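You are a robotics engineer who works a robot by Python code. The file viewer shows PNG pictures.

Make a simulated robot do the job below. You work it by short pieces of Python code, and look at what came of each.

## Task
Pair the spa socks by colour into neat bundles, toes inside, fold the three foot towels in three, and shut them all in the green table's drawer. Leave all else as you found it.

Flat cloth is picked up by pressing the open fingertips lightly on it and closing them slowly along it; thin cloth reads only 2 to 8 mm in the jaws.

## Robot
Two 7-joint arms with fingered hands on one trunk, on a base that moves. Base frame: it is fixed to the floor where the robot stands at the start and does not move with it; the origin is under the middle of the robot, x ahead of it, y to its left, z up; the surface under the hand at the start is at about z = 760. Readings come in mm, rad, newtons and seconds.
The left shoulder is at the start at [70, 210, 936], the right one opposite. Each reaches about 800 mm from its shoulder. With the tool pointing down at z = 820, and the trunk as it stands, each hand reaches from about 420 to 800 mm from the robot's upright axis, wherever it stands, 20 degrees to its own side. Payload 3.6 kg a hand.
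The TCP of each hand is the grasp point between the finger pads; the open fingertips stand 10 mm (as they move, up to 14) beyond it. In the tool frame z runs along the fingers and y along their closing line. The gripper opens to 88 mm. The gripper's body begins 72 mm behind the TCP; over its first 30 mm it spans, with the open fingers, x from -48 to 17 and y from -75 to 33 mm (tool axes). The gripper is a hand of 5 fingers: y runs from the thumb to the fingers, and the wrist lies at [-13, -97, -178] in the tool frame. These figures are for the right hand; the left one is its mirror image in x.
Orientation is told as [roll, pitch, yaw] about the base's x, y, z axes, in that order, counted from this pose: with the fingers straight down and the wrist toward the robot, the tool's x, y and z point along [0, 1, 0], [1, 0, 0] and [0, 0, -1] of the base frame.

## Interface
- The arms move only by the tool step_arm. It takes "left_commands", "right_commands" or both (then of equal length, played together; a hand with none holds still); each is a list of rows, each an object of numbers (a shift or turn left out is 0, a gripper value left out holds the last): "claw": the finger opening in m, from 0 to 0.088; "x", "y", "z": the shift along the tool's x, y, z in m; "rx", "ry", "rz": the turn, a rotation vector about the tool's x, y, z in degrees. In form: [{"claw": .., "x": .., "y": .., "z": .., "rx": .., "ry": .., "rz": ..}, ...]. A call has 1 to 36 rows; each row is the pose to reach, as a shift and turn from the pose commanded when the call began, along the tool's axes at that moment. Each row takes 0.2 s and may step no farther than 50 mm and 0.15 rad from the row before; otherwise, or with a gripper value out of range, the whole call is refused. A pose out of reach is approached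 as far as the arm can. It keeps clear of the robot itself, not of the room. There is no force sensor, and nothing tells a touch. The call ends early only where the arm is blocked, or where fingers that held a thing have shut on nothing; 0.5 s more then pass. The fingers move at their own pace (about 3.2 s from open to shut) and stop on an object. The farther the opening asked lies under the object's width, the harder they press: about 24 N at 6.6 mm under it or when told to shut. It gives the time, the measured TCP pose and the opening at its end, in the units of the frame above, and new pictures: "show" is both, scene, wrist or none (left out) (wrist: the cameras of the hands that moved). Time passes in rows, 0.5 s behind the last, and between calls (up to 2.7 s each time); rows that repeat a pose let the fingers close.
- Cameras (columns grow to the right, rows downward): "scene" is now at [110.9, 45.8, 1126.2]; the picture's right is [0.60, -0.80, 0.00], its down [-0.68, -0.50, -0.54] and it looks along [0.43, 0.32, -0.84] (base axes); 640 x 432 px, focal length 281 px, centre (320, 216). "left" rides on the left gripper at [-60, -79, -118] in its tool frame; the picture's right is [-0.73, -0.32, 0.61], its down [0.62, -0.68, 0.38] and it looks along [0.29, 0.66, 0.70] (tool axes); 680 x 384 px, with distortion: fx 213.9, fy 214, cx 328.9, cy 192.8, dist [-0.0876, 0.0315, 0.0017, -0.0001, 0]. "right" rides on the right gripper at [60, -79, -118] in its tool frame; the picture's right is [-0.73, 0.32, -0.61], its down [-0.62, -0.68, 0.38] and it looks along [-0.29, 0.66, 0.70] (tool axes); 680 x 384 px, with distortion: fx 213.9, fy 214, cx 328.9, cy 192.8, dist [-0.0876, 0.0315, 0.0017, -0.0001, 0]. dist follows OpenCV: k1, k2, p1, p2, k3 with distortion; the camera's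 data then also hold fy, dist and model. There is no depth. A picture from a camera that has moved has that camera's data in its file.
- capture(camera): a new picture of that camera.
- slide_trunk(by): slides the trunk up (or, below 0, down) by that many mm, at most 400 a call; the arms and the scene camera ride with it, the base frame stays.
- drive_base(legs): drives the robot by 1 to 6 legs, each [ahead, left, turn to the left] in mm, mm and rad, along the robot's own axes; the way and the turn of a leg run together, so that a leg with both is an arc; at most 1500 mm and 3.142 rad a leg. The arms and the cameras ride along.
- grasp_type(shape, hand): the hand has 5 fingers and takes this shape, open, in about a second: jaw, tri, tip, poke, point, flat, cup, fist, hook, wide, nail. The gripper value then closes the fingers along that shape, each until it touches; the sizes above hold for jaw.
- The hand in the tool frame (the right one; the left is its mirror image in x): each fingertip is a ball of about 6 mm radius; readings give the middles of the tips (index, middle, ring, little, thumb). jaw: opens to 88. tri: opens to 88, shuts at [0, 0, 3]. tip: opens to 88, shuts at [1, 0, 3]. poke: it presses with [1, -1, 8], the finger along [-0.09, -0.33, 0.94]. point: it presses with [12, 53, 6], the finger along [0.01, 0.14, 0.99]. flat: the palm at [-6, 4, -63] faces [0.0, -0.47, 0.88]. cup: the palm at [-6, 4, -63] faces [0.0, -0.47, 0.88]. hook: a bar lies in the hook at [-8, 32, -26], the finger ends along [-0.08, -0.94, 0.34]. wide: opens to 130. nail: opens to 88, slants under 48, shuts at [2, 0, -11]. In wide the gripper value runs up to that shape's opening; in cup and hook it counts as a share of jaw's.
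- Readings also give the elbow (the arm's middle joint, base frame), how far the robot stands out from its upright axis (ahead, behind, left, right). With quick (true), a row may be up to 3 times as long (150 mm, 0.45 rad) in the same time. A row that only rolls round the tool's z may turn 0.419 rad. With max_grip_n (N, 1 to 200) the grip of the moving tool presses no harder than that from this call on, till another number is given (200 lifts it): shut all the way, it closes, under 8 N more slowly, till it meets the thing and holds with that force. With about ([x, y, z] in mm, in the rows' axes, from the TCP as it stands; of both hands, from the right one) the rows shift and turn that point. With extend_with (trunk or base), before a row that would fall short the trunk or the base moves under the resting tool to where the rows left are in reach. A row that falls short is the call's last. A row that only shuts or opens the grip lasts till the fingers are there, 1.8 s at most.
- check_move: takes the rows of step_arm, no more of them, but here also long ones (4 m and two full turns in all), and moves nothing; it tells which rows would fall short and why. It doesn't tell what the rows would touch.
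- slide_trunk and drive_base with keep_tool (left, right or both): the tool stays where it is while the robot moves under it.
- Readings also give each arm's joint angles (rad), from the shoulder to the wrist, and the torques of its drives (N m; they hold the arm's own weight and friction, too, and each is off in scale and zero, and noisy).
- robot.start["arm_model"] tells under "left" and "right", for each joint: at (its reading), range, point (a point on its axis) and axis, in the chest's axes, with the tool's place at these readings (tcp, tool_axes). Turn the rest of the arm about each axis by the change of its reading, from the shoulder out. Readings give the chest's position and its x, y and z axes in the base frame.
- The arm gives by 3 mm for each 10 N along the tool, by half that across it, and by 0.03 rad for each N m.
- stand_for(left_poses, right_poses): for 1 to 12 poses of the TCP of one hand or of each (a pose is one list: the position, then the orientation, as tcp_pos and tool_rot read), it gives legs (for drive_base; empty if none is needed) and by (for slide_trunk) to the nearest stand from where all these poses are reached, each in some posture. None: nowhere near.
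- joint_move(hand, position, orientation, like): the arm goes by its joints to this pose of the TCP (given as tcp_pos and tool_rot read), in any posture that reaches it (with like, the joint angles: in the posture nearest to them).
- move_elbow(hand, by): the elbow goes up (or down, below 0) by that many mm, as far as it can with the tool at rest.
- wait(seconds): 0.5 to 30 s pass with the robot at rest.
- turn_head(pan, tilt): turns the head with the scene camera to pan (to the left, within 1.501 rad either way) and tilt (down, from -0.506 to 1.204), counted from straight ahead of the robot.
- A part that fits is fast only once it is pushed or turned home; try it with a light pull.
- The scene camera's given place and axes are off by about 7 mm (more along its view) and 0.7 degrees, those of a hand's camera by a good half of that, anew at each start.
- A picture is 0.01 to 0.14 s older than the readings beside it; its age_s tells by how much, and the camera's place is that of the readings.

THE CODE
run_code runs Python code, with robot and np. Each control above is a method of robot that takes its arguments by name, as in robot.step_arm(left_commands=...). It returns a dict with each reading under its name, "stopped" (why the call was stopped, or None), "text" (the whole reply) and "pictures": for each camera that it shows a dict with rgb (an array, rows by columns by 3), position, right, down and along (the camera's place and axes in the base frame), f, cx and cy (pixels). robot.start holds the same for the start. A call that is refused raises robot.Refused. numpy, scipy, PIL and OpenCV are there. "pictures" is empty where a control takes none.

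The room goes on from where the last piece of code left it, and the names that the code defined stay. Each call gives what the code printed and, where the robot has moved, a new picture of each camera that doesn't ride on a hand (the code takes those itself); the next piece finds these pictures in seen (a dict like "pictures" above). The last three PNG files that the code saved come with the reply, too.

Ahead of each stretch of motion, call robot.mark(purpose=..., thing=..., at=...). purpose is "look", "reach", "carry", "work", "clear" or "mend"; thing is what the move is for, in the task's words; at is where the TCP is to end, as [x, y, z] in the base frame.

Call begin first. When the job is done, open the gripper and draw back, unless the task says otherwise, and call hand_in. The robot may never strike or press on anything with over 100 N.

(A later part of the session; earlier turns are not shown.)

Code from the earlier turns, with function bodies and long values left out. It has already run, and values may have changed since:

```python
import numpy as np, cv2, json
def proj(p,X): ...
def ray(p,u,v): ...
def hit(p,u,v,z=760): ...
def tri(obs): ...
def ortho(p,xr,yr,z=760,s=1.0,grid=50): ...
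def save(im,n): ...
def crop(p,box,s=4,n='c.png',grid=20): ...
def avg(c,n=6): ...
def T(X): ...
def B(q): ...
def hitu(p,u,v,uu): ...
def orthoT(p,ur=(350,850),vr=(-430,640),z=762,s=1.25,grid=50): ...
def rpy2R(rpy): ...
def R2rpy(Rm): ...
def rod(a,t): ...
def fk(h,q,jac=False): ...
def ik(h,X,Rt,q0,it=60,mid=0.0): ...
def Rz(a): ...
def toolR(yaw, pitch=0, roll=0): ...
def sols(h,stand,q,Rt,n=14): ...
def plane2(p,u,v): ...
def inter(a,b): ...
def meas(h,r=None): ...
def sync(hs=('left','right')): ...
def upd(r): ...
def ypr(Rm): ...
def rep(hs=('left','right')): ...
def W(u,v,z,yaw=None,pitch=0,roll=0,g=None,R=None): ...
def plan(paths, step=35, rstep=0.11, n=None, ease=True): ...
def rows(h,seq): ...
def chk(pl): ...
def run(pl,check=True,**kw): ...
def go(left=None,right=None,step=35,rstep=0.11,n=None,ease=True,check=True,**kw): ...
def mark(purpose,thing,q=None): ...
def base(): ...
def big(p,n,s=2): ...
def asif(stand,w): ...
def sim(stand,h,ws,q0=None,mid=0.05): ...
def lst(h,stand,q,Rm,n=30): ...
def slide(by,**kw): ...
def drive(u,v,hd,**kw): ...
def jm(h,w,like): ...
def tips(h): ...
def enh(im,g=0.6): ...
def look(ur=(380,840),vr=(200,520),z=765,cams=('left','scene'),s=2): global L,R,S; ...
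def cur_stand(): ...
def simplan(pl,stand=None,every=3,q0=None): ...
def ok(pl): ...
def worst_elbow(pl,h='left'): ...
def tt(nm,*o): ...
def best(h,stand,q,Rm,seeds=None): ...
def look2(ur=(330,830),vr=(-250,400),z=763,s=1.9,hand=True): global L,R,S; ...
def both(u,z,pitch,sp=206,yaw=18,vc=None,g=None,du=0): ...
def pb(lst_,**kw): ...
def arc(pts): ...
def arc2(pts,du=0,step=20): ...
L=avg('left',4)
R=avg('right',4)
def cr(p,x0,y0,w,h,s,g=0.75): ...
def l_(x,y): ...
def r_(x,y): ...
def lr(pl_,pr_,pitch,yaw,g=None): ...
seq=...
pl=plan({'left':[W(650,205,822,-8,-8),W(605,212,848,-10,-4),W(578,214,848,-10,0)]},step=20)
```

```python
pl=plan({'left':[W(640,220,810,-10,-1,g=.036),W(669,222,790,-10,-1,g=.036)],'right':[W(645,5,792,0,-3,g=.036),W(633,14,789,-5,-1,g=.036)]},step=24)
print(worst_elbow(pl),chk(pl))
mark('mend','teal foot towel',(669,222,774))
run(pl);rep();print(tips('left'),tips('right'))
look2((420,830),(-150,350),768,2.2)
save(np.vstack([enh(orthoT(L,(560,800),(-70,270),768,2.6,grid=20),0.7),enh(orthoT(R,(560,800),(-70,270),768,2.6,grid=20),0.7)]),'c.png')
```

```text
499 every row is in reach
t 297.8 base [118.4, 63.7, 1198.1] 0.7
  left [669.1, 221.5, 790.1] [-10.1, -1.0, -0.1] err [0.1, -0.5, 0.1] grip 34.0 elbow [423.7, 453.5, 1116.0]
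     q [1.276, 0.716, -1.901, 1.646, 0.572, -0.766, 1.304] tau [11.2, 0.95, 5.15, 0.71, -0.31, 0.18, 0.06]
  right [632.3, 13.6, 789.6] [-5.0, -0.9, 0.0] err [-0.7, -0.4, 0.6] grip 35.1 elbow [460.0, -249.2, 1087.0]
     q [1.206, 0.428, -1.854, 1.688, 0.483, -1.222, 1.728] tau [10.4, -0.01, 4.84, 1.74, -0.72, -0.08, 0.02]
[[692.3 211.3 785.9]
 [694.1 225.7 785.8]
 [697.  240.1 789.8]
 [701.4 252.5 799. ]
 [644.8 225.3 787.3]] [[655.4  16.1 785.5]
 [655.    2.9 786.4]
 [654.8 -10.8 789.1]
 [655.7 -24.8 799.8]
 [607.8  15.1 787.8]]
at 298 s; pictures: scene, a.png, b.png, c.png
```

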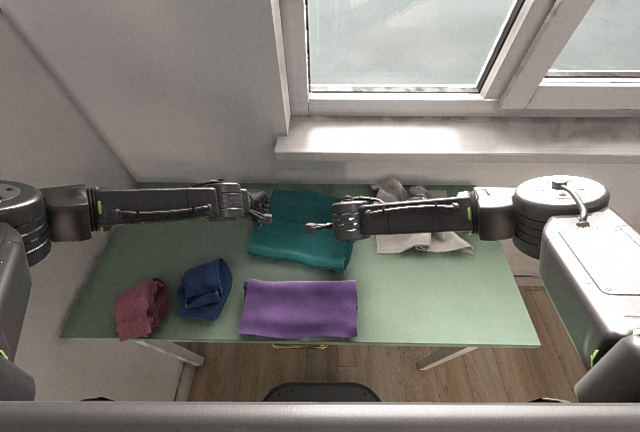

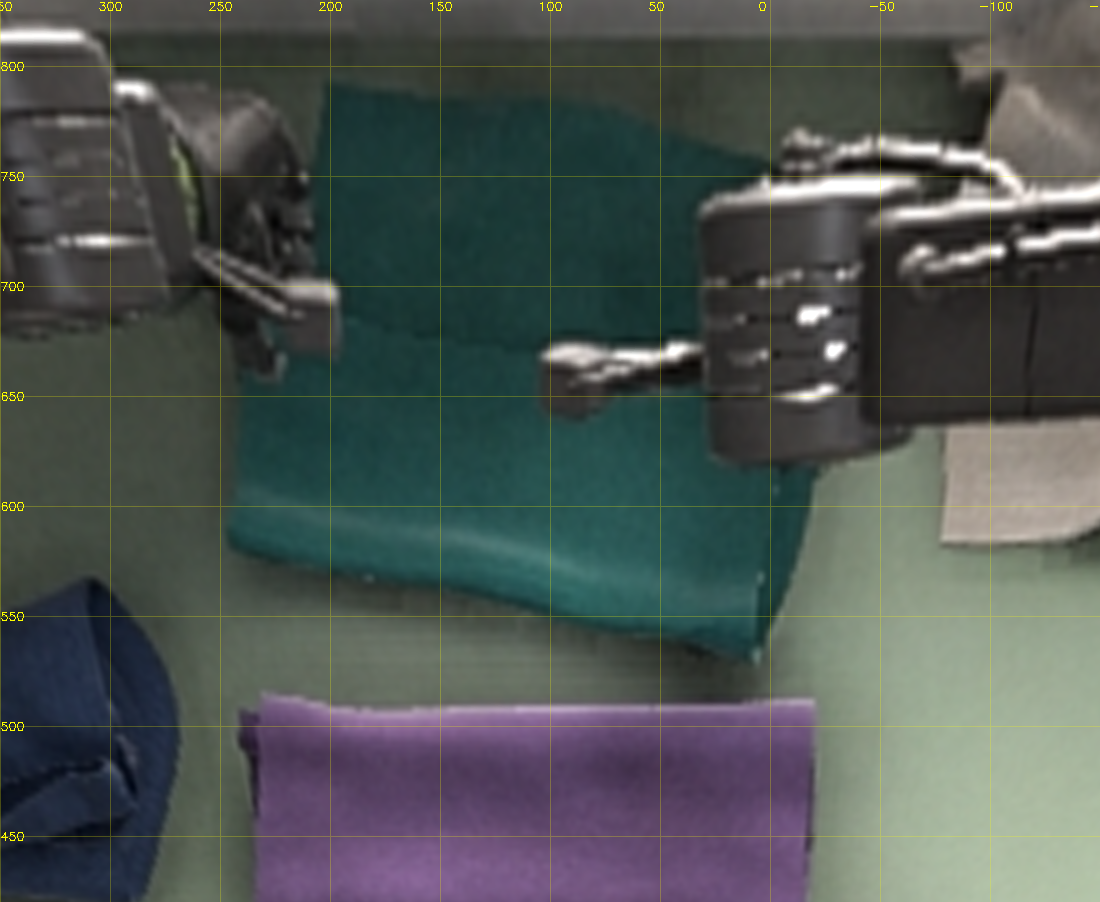

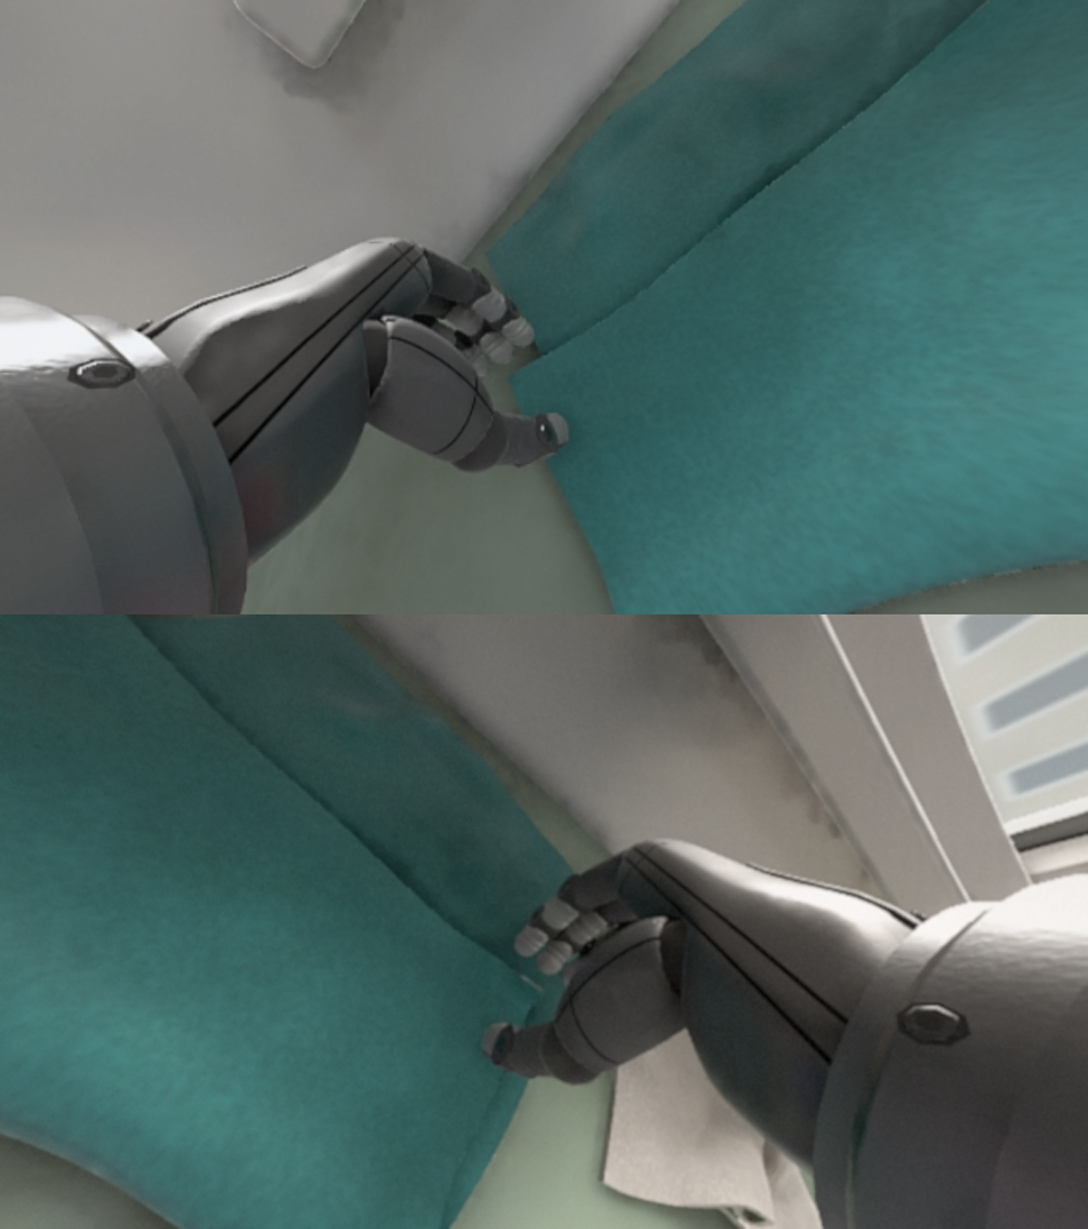

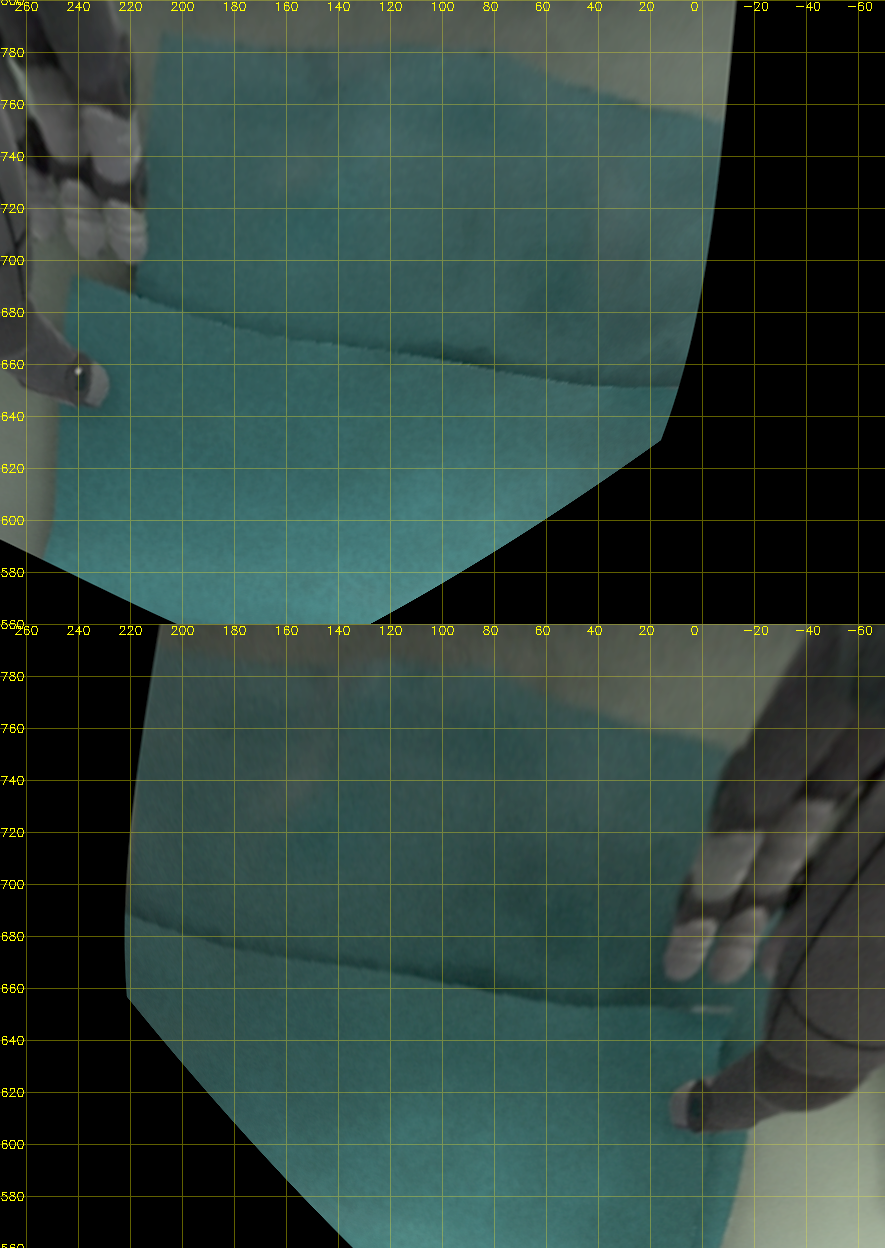

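```python
mark('mend','teal foot towel',(629,216,774))
go(left=[W(669.5,216,780,-10,-1),W(669.5,216,773.6,-10,-1)],right=[W(635.5,13,780,-5,-1),W(635.5,13,773.6,-5,-1)],step=10)
rep();print(tips('left'),tips('right'))
go(left=[W(629.5,215,773.6,0,-1)],right=[W(632.5,8,773.6,4,-1)],step=12)
rep();print(tips('left'),tips('right'))
look2((420,830),(-150,350),768,2.2)
```

```text
t 299.0 base [118.4, 63.7, 1198.2] 0.7
  left [669.9, 215.6, 775.1] [-10.1, -0.9, -0.1] err [0.4, -0.4, 1.5] grip 34.4 elbow [425.8, 445.1, 1106.0]
     q [1.236, 0.682, -1.892, 1.599, 0.541, -0.752, 1.319] tau [10.39, 1.13, 4.55, 0.52, -0.09, 0.18, -0.03]
  right [634.6, 12.6, 774.8] [-5.0, -0.9, -0.1] err [-0.9, -0.4, 1.2] grip 35.9 elbow [458.3, -245.3, 1078.0]
     q [1.176, 0.415, -1.857, 1.639, 0.463, -1.19, 1.726] tau [9.58, -0.03, 3.85, 1.39, -0.39, 0.07, -0.04]
[[693.1 205.4 770.9]
 [695.  219.8 770.8]
 [697.8 234.2 774.9]
 [702.2 246.6 784. ]
 [645.7 219.4 772.3]] [[657.7  15.1 770.7]
 [657.3   1.8 771.6]
 [657.1 -11.8 774.4]
 [658.  -25.8 785. ]
 [610.1  14.1 773. ]]
t 300.8 base [118.4, 63.7, 1197.0] 0.7
  left [629.6, 214.9, 774.7] [-0.1, -0.8, 0.1] err [0.1, -0.1, 1.1] grip 36.3 elbow [411.8, 456.0, 1091.0]
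     q [1.161, 0.728, -1.838, 1.773, 0.407, -0.993, 1.545] tau [9.36, 0.7, 4.15, 1.62, -0.09, 0.06, 0.01]
  right [631.2, 8.0, 774.7] [4.2, -1.0, -0.2] err [-1.3, -0.0, 1.1] grip 36.3 elbow [457.0, -259.8, 1088.0]
     q [1.213, 0.464, -1.904, 1.679, 0.457, -1.068, 1.621] tau [9.79, 2.28, 3.58, 1.31, -0.32, -0.12, -0.07]
[[654.2 208.8 770.5]
 [653.6 223.3 770.5]
 [653.9 238.  774.6]
 [656.  250.9 783.8]
 [603.9 214.4 773.1]] [[653.6  14.1 770.6]
 [655.3   1.  771.5]
 [657.3 -12.5 774.2]
 [660.5 -26.1 785. ]
 [606.8   5.7 772.6]]
at 301 s; pictures: scene, a.png, b.png
```

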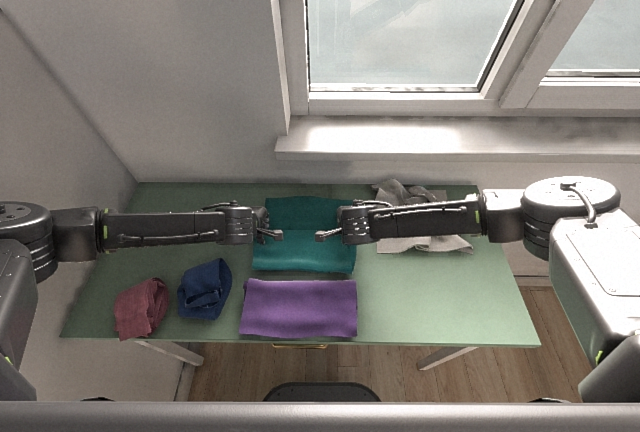

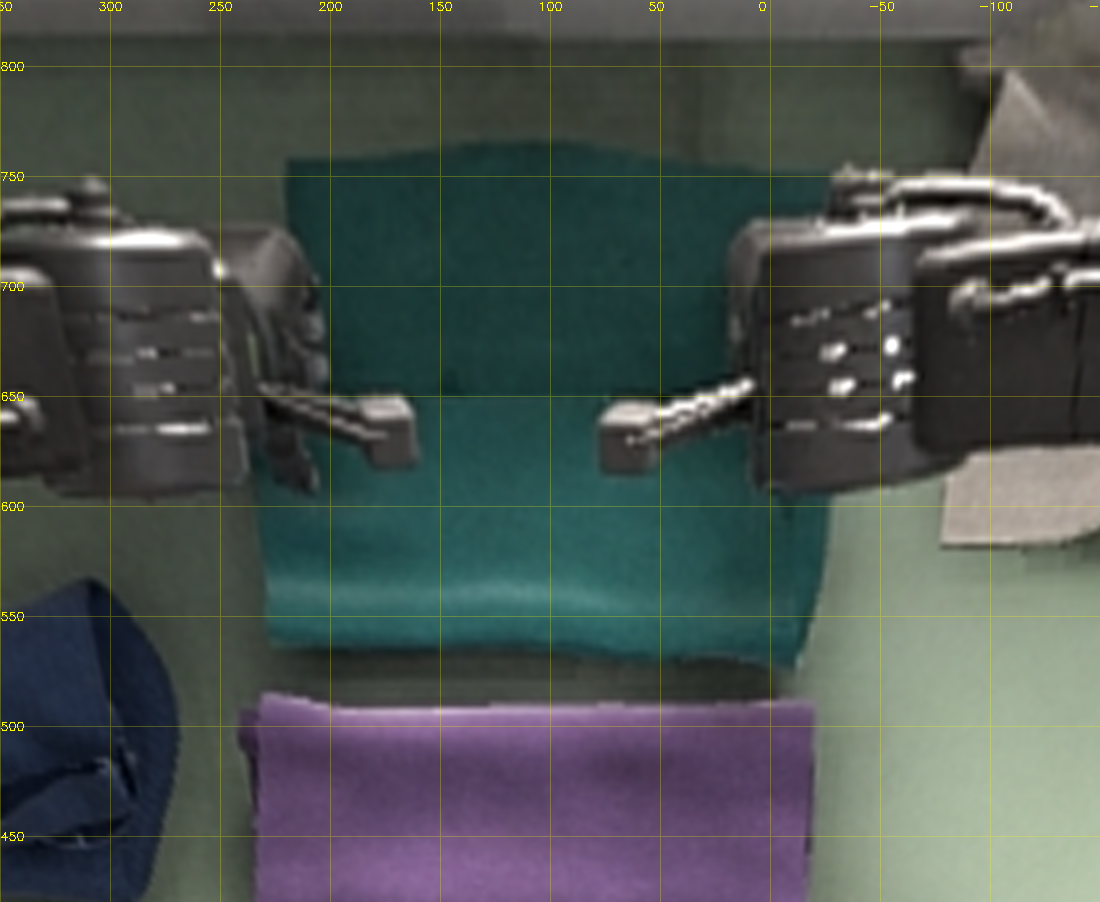

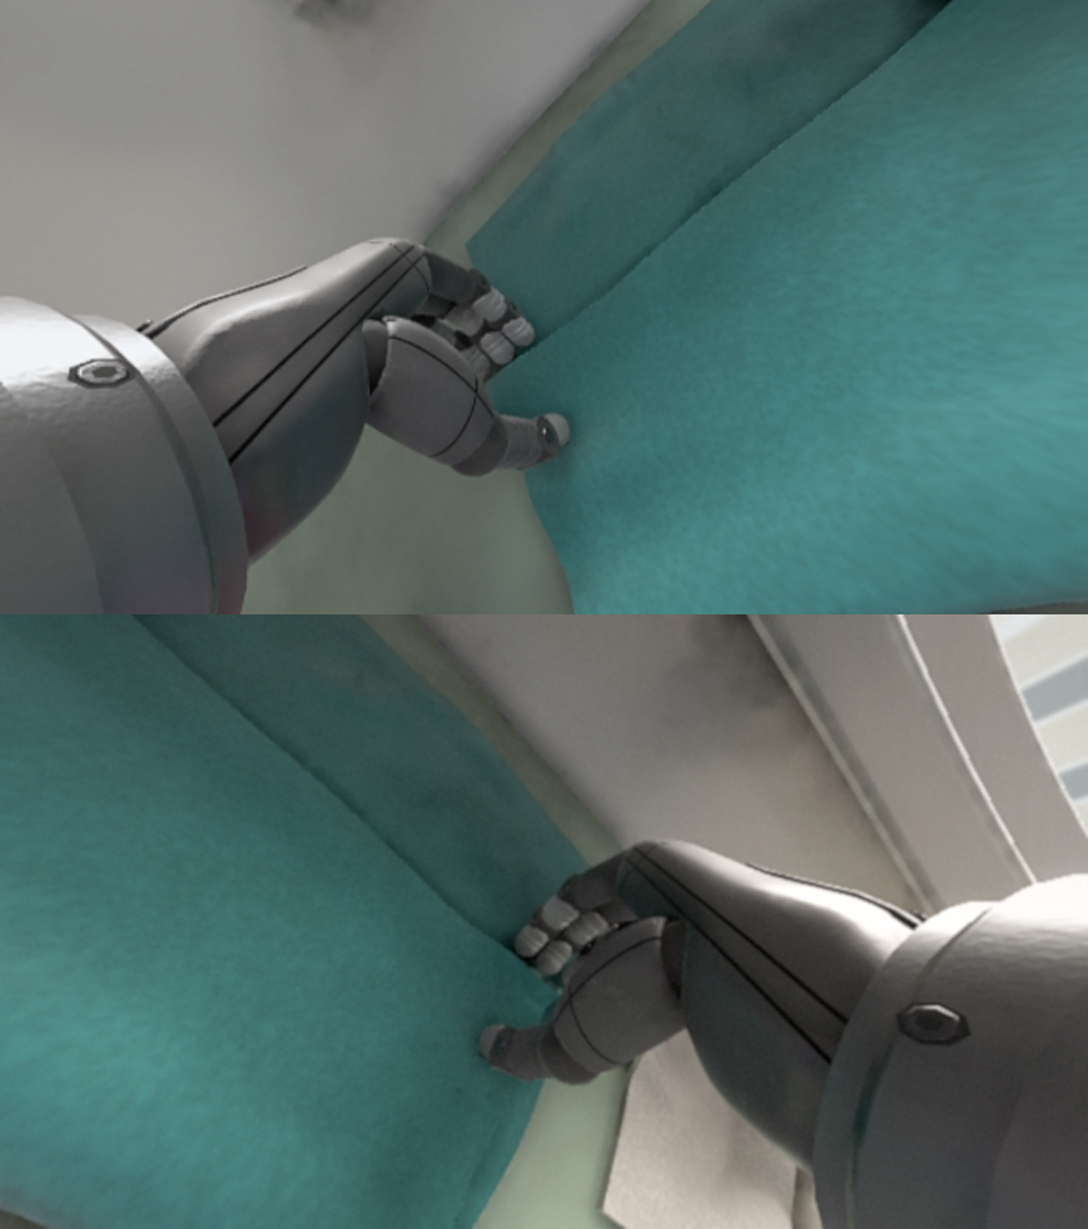

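```python
mark('mend','teal foot towel',(614,215,775))
go(left=[W(626,215,774.6,0,0.8,g=0.029),W(613,215,775,0,0.8,g=0)],right=[W(629,8,774.6,4,0.8,g=0.029),W(616,7,775,4,0.8,g=0)],n=12,ease=False)
rep();print(tips('left'),tips('right'))
look2((420,830),(-150,350),768,2.2)
```

```text
t 303.8 base [118.4, 63.7, 1197.6] 0.7
  left [613.3, 214.4, 774.9] [-0.1, 0.8, 0.1] err [0.3, -0.6, -0.1] grip 5.5 elbow [404.8, 462.9, 1090.0]
     q [1.145, 0.754, -1.857, 1.845, 0.325, -1.03, 1.609] tau [9.42, 2.56, 4.21, 1.51, -0.25, -0.1, 0.0]
  right [615.9, 6.7, 775.5] [4.1, 0.7, 0.1] err [-0.1, -0.3, 0.5] grip 4.8 elbow [451.5, -268.4, 1083.0]
     q [1.189, 0.492, -1.906, 1.751, 0.377, -1.112, 1.676] tau [9.93, 2.11, 3.98, 1.5, -0.47, -0.1, -0.03]
[[622.  213.6 772.3]
 [622.  223.2 772.2]
 [617.9 237.5 775.5]
 [618.7 250.2 785.1]
 [609.  214.1 775. ]] [[623.4  13.6 773.2]
 [623.3  -2.3 773.2]
 [621.8 -15.9 776. ]
 [623.8 -29.2 785.4]
 [617.4   7.9 777.2]]
at 304 s; pictures: scene, a.png, b.png
```

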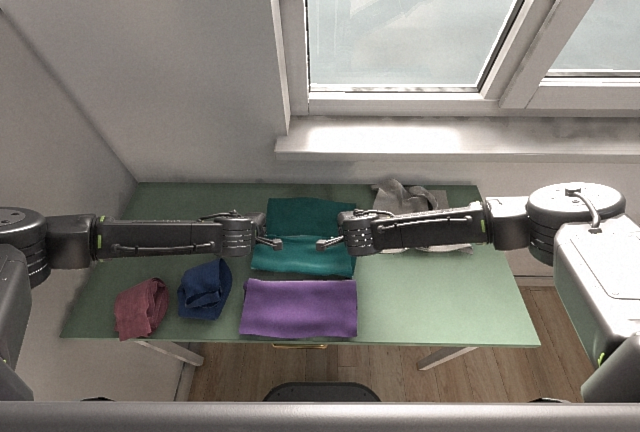

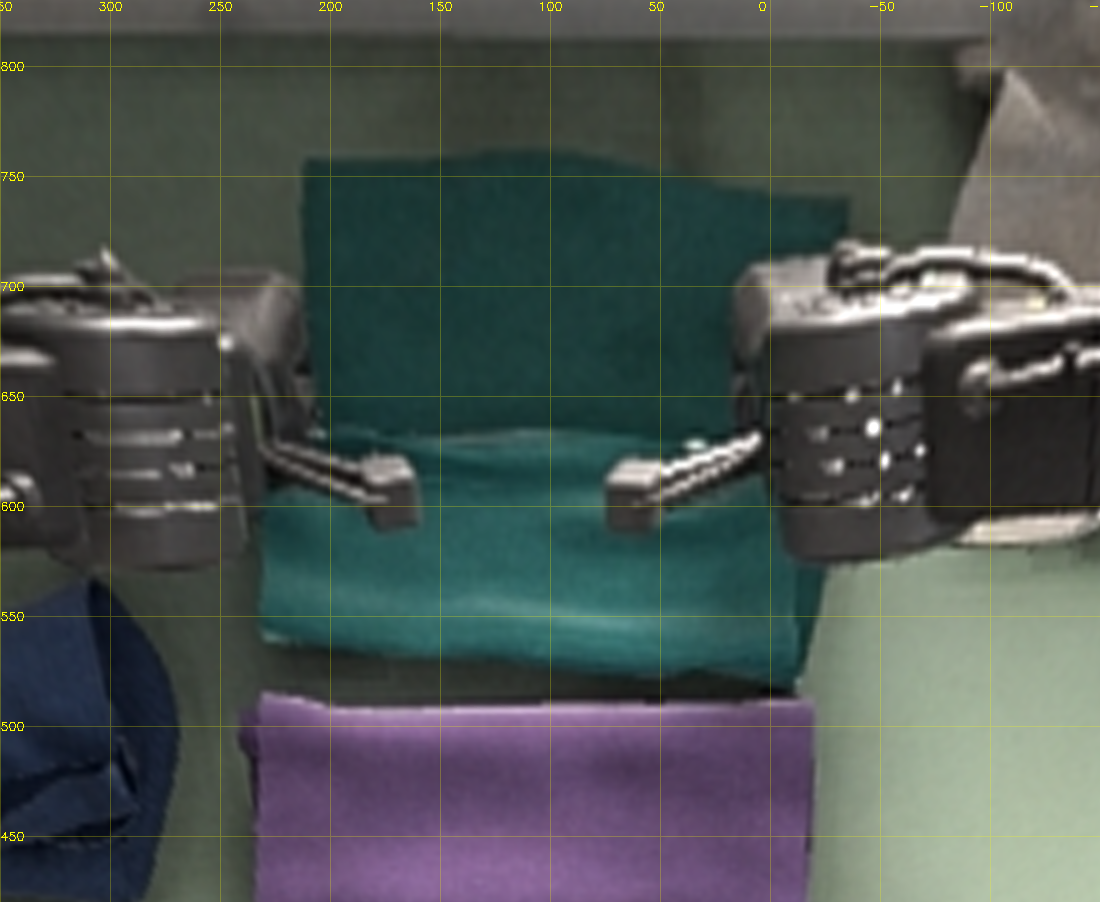

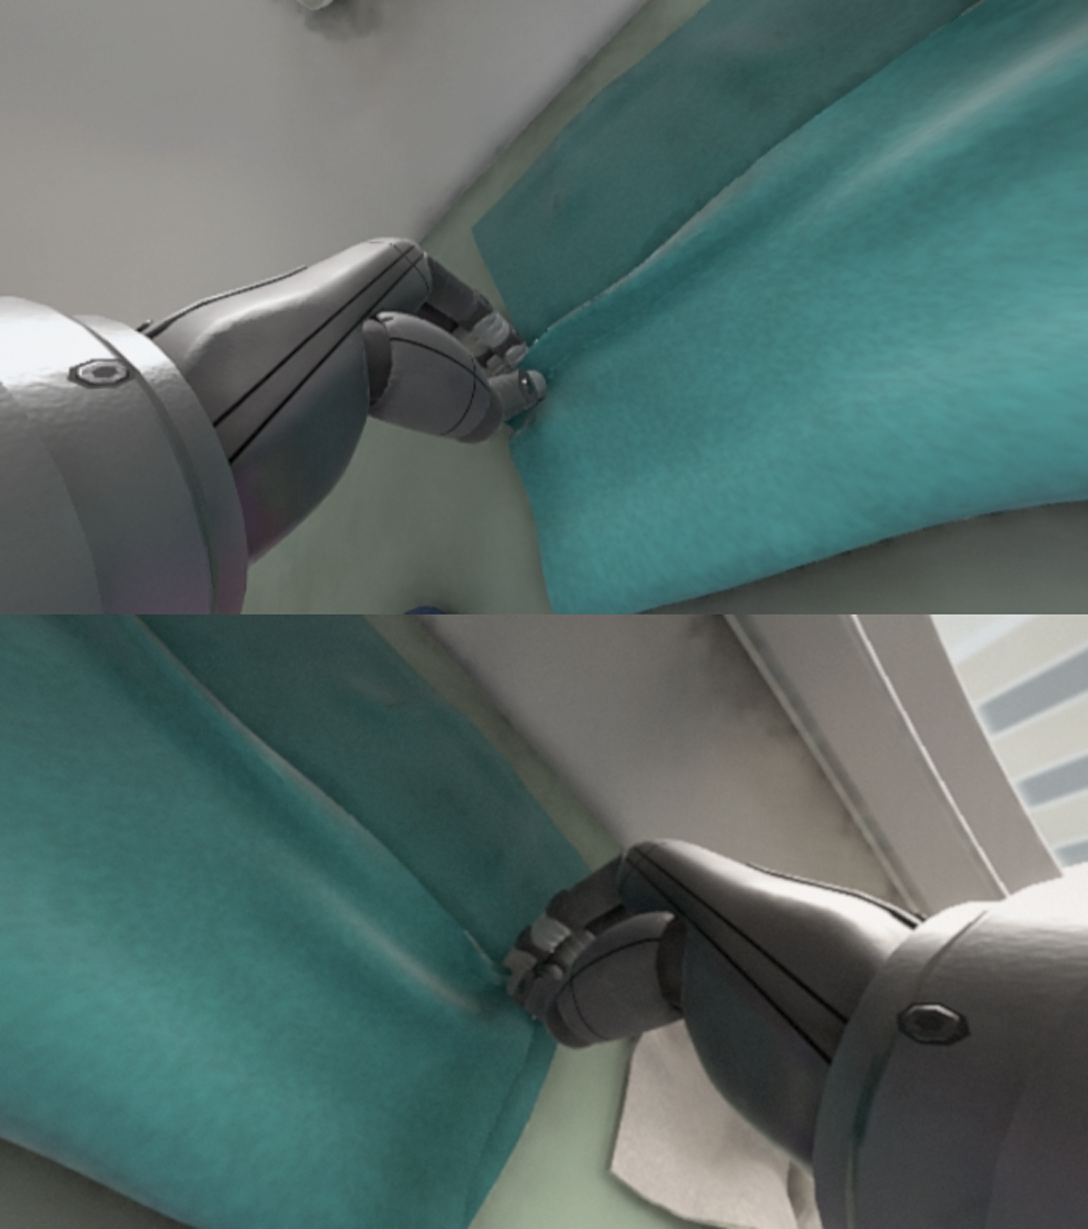

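```python
seq=[lr((606,211,800),(607,3,800),0,3),lr((575,203,842),(570,-5,840),0,8)]
pl=pb(seq,step=18,rstep=0.1);print(worst_elbow(pl),chk(pl))
mark('mend','teal foot towel',(575,203,842))
run(pl);rep()
look2((420,830),(-150,350),768,2.2)
```

```text
492 every row is in reach
t 305.7 base [118.4, 63.7, 1197.2] 0.7
  left [575.4, 202.4, 842.3] [-7.8, 0.2, 0.0] err [0.4, -0.6, 0.3] grip 5.5 elbow [394.3, 488.5, 1125.0]
     q [1.272, 0.867, -1.861, 2.126, 0.422, -1.107, 1.494] tau [9.03, 2.07, 4.54, 1.75, -0.39, -0.05, 0.0]
  right [569.7, -5.6, 840.2] [8.1, 0.2, 0.2] err [-0.3, -0.6, 0.2] grip 1.9 elbow [443.0, -307.0, 1117.0]
     q [1.297, 0.634, -1.897, 2.08, 0.435, -1.241, 1.642] tau [9.94, 2.55, 4.33, 1.85, -0.58, -0.08, -0.04]
at 306 s; pictures: scene, a.png, b.png
```

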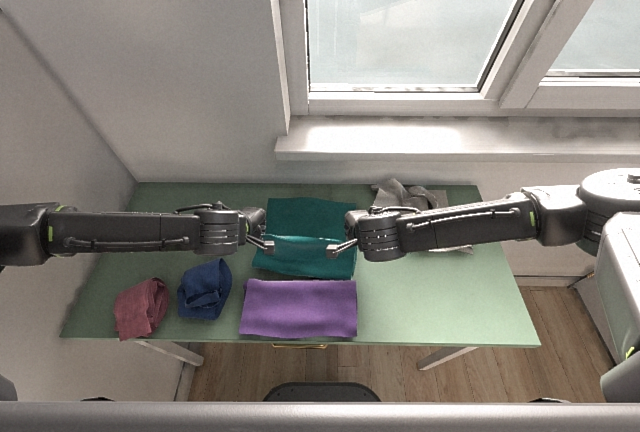

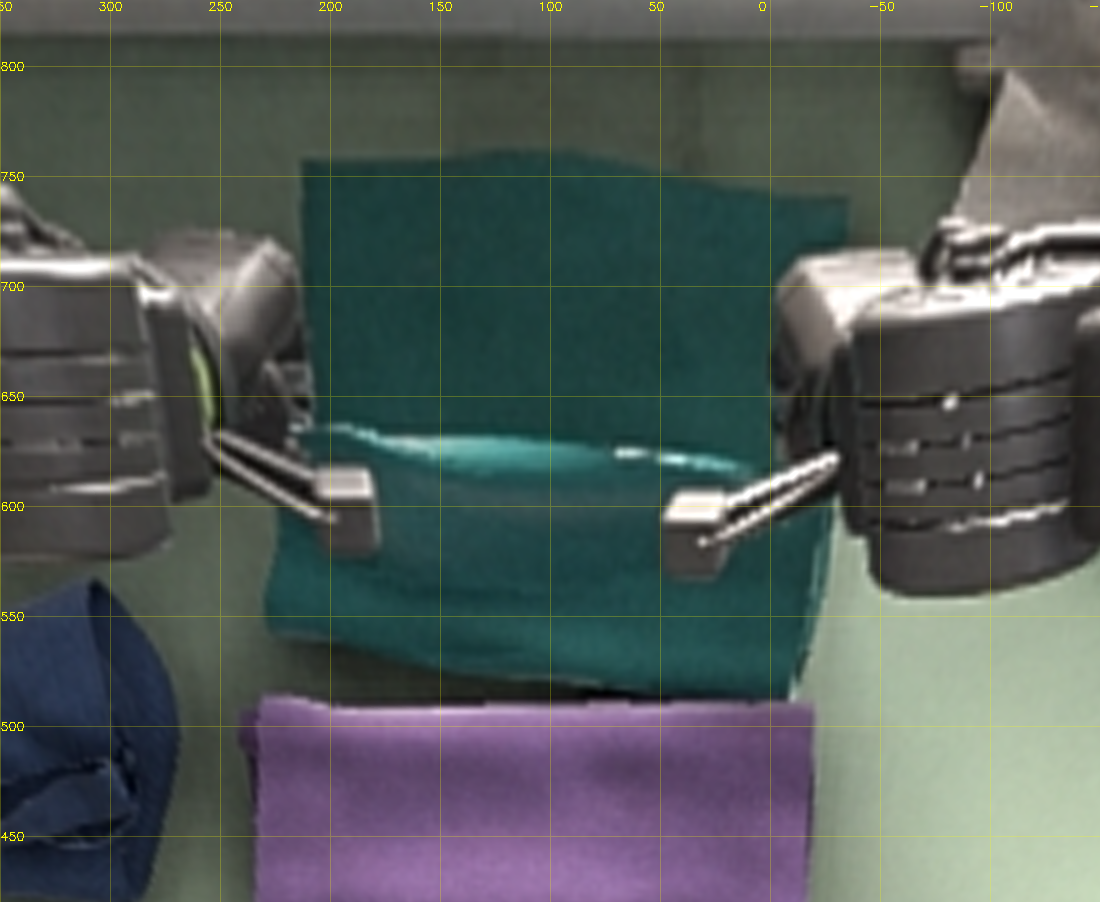

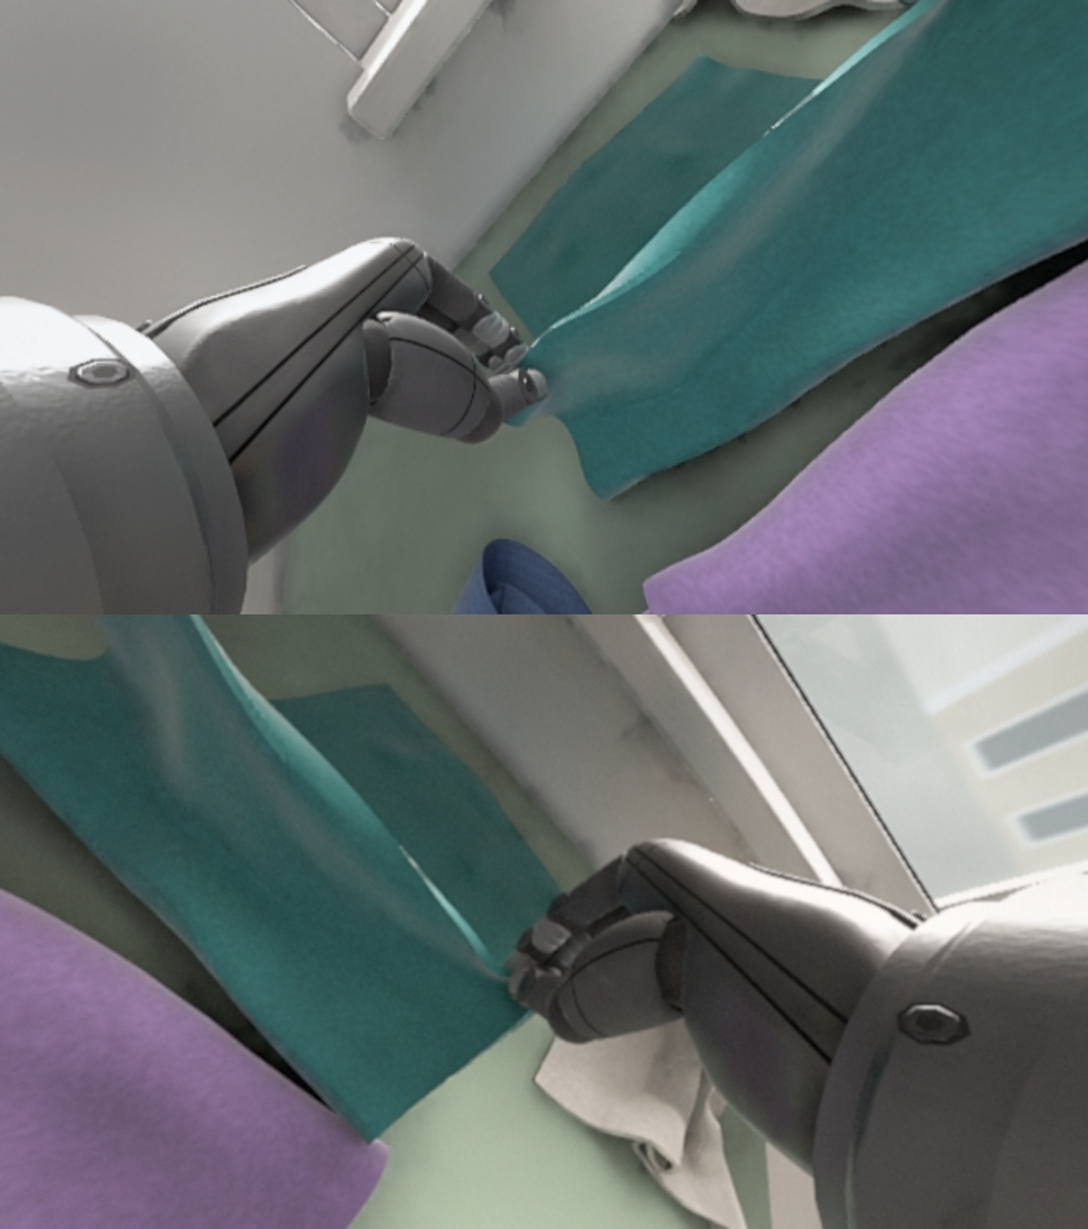

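```python
seq=[lr((540,199,872),(545,-9,860),2,10),lr((500,198,872),(520,-10,866),6,12)]
pl=pb(seq,step=18,rstep=0.1);print(worst_elbow(pl),chk(pl))
mark('mend','teal foot towel',(500,198,872))
run(pl);rep()
look2((420,830),(-150,350),768,2.2)
```

```text
518 every row is in reach
t 308.2 base [118.4, 63.7, 1197.9] 0.7
  left [500.4, 197.3, 872.1] [-11.8, 6.1, 0.1] err [0.4, -0.7, 0.1] grip 5.5 elbow [363.2, 513.4, 1120.0]
     q [1.206, 0.984, -1.902, 2.45, 0.159, -1.269, 1.573] tau [7.89, 2.02, 3.83, 2.74, -0.39, -0.07, 0.0]
  right [519.2, -10.1, 866.3] [12.1, 5.9, 0.1] err [-0.8, -0.1, 0.3] grip 1.5 elbow [431.3, -326.0, 1119.0]
     q [1.295, 0.707, -1.96, 2.33, 0.243, -1.367, 1.712] tau [8.86, 1.44, 4.08, 2.36, -0.67, -0.24, -0.04]
at 308 s; pictures: scene, a.png, b.png
```

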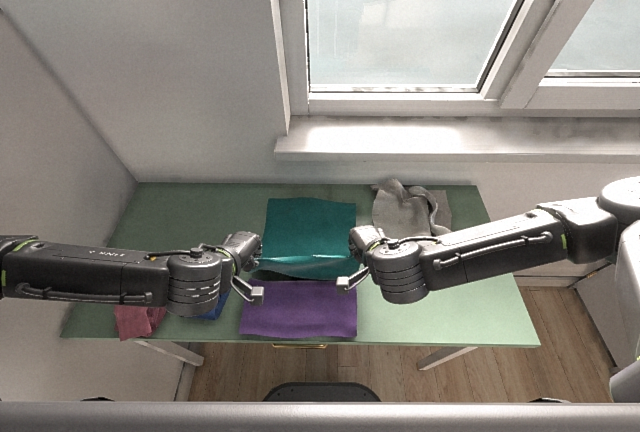

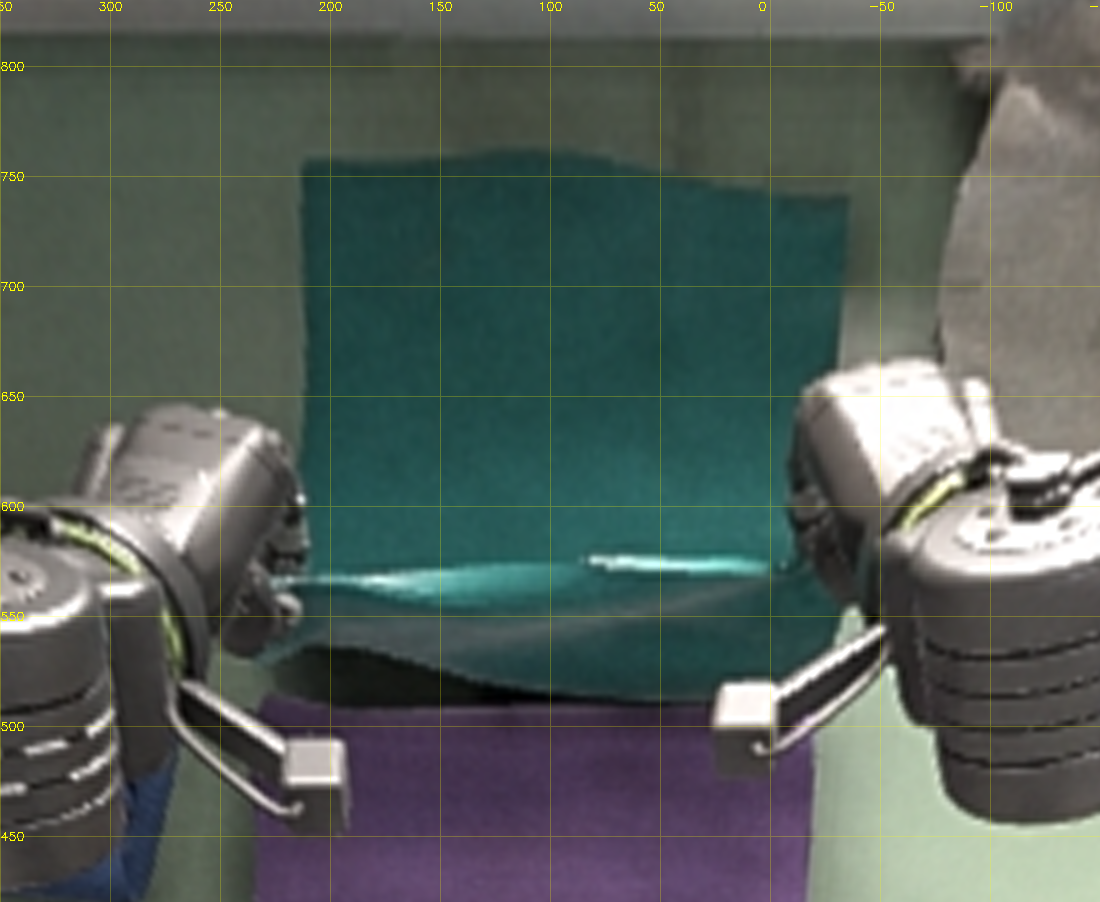

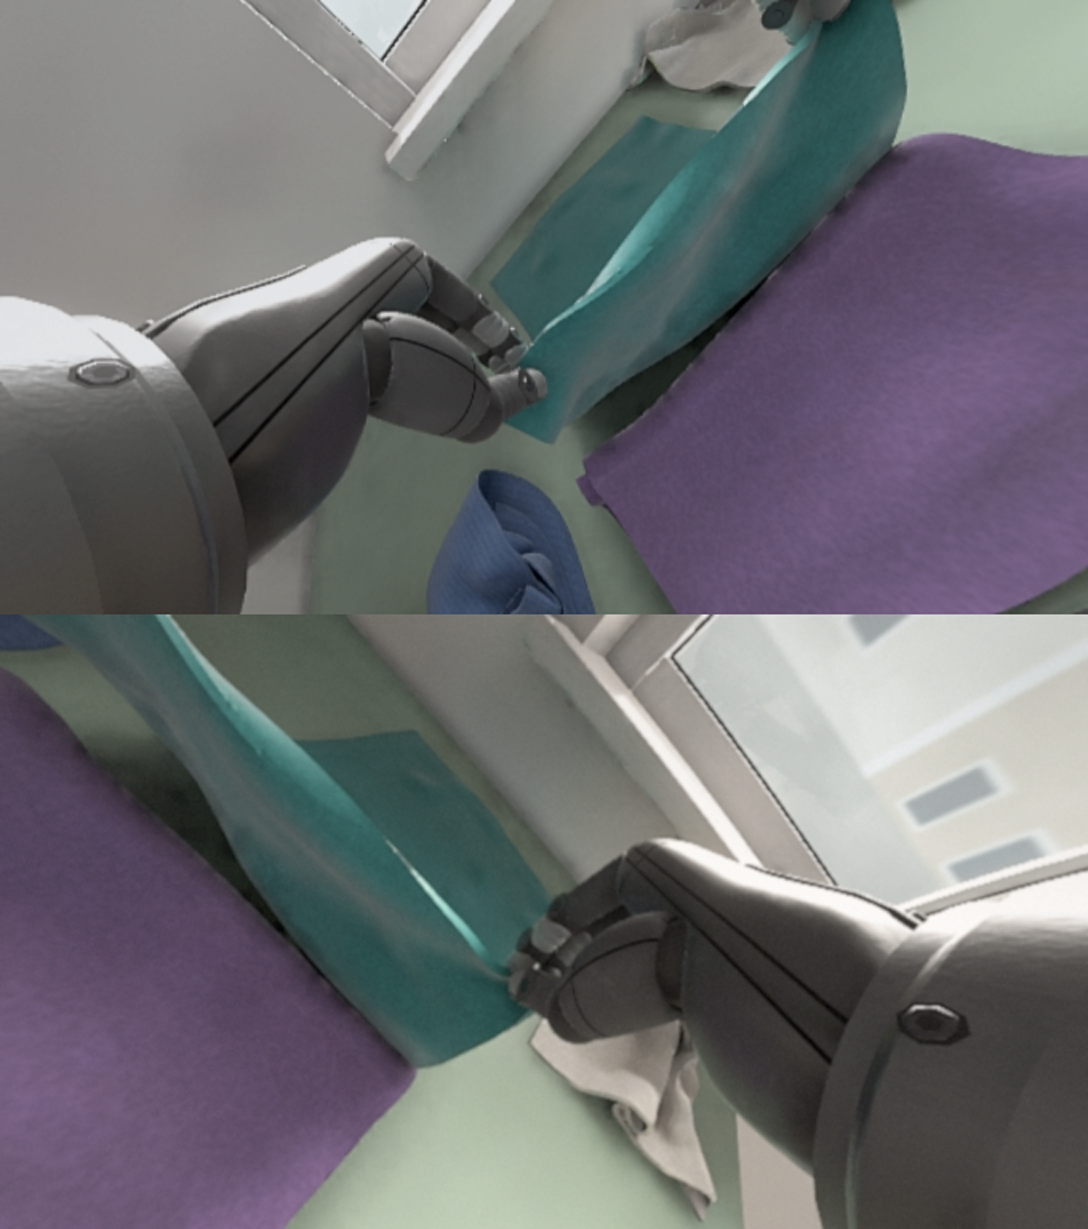

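```python
seq=[lr((500,199,848),(520,-10,862),4,12),lr((545,201,848),(552,-9,850),-8,10),lr((585,202,826),(582,-8,824),-20,6),lr((606,203,792),(596,-7,791),-28,4)]
pl=pb(seq,step=20,rstep=0.1);print(worst_elbow(pl),chk(pl))
mark('mend','teal foot towel',(606,203,792))
run(pl);rep()
look2((420,830),(-150,350),768,2.2)
```

```text
516 every row is in reach
t 310.8 base [118.4, 63.7, 1197.8] 0.7
  left [606.0, 201.9, 791.7] [-4.0, -28.1, 0.0] err [0.0, -1.1, -0.3] grip 5.2 elbow [443.3, 426.6, 1121.0]
     q [1.307, 0.611, -1.847, 1.573, 1.185, -1.066, 1.031] tau [11.93, 1.74, 4.98, 0.41, -0.27, -0.16, -0.05]
  right [595.8, -6.6, 791.5] [4.0, -28.0, 0.2] err [-0.2, 0.4, 0.5] grip 1.5 elbow [467.5, -257.5, 1114.0]
     q [1.302, 0.456, -1.852, 1.559, 1.155, -1.11, 1.192] tau [11.11, 2.07, 4.19, 1.04, -0.42, -0.19, -0.03]
at 311 s; pictures: scene, a.png, b.png
```

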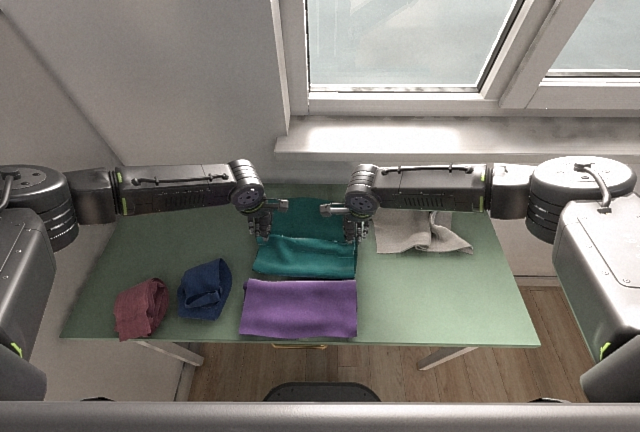

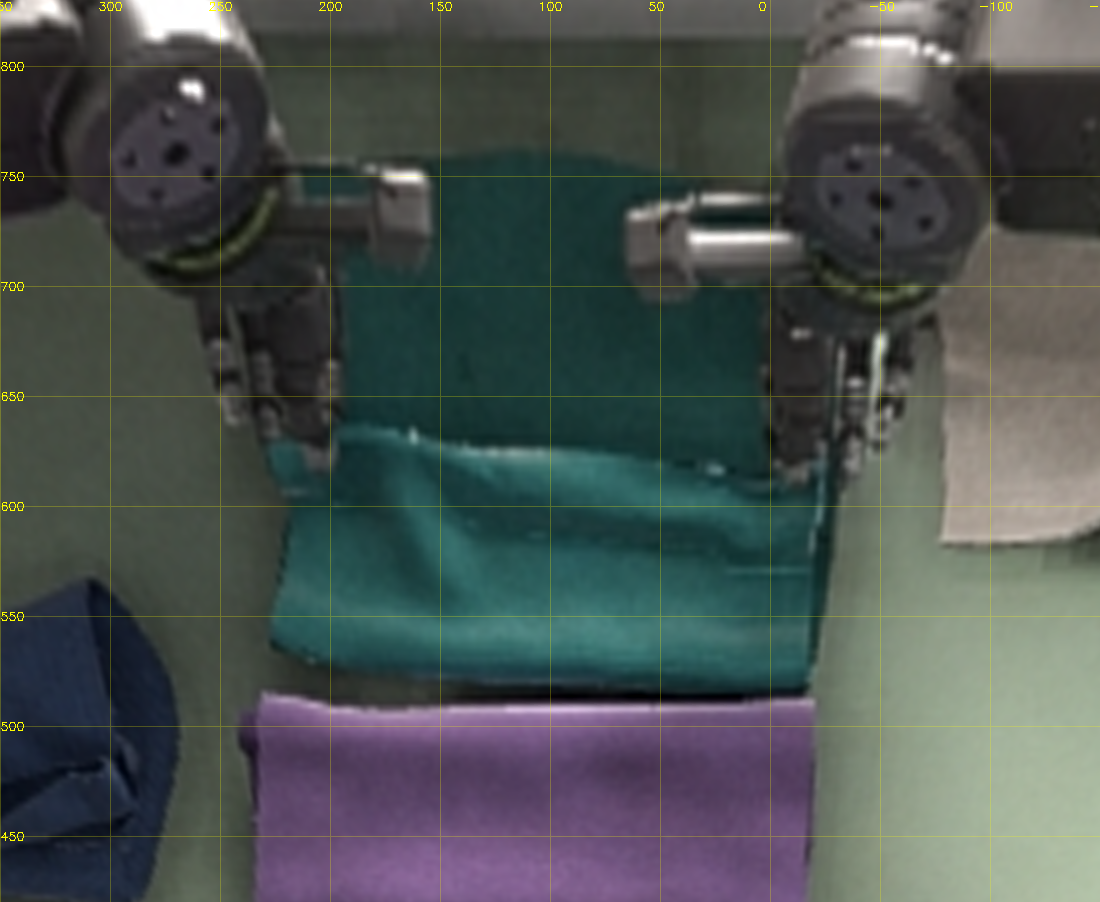

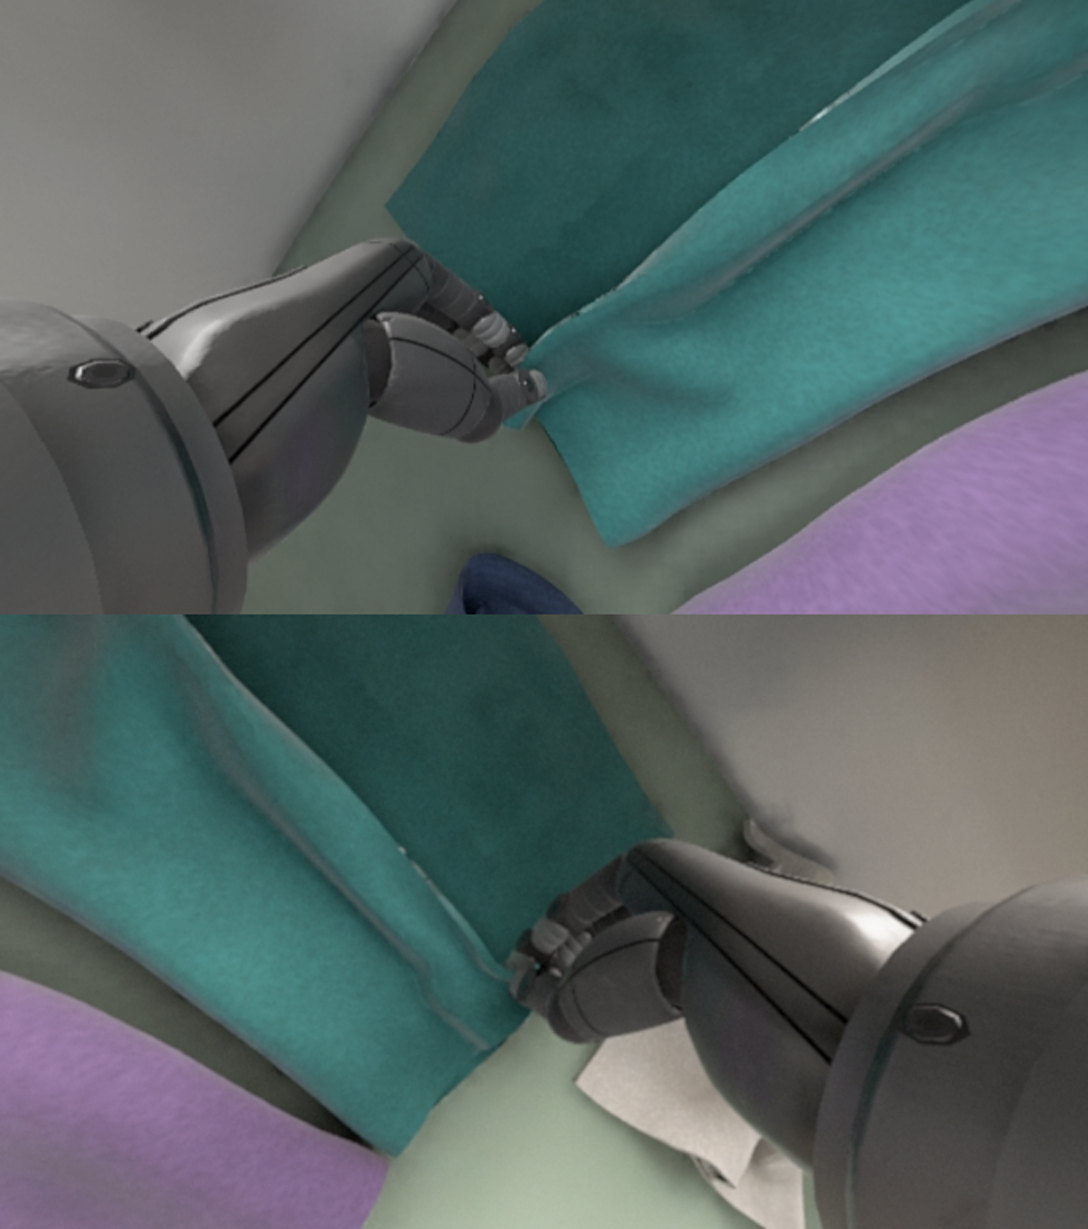

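```python
seq=[lr((615,203,789),(607,-7,789),-28,4,0.004),lr((620,203,787),(611,-7,787),-26,4,0.022),lr((630,203,790),(620,-7,790),-18,4,0.034),lr((640,203,803),(630,-7,803),-10,4,0.036)]
pl=pb(seq,step=12);print(worst_elbow(pl),chk(pl))
mark('clear','teal foot towel',(640,203,803))
run(pl);rep()
look2((420,830),(-150,350),768,2.2)
save(np.vstack([enh(orthoT(L,(560,800),(-70,270),766,2.6,grid=20),0.7),enh(orthoT(R,(560,800),(-70,270),766,2.6,grid=20),0.7)]),'c.png')
```

```text
446 every row is in reach
t 313.0 base [118.4, 63.7, 1198.1] 0.7
  left [640.4, 202.6, 803.5] [-4.1, -9.9, -0.1] err [0.4, -0.4, 0.5] grip 34.0 elbow [432.7, 443.5, 1122.0]
     q [1.302, 0.677, -1.861, 1.705, 0.777, -0.963, 1.295] tau [11.05, 0.5, 5.1, 1.17, -0.3, 0.09, 0.05]
  right [629.6, -7.3, 803.8] [4.0, -10.1, -0.1] err [-0.4, -0.3, 0.8] grip 33.3 elbow [462.1, -271.5, 1118.0]
     q [1.314, 0.504, -1.885, 1.689, 0.761, -1.059, 1.447] tau [10.54, 1.24, 4.9, 1.16, -0.53, 0.04, 0.02]
at 313 s; pictures: scene, a.png, b.png, c.png
```

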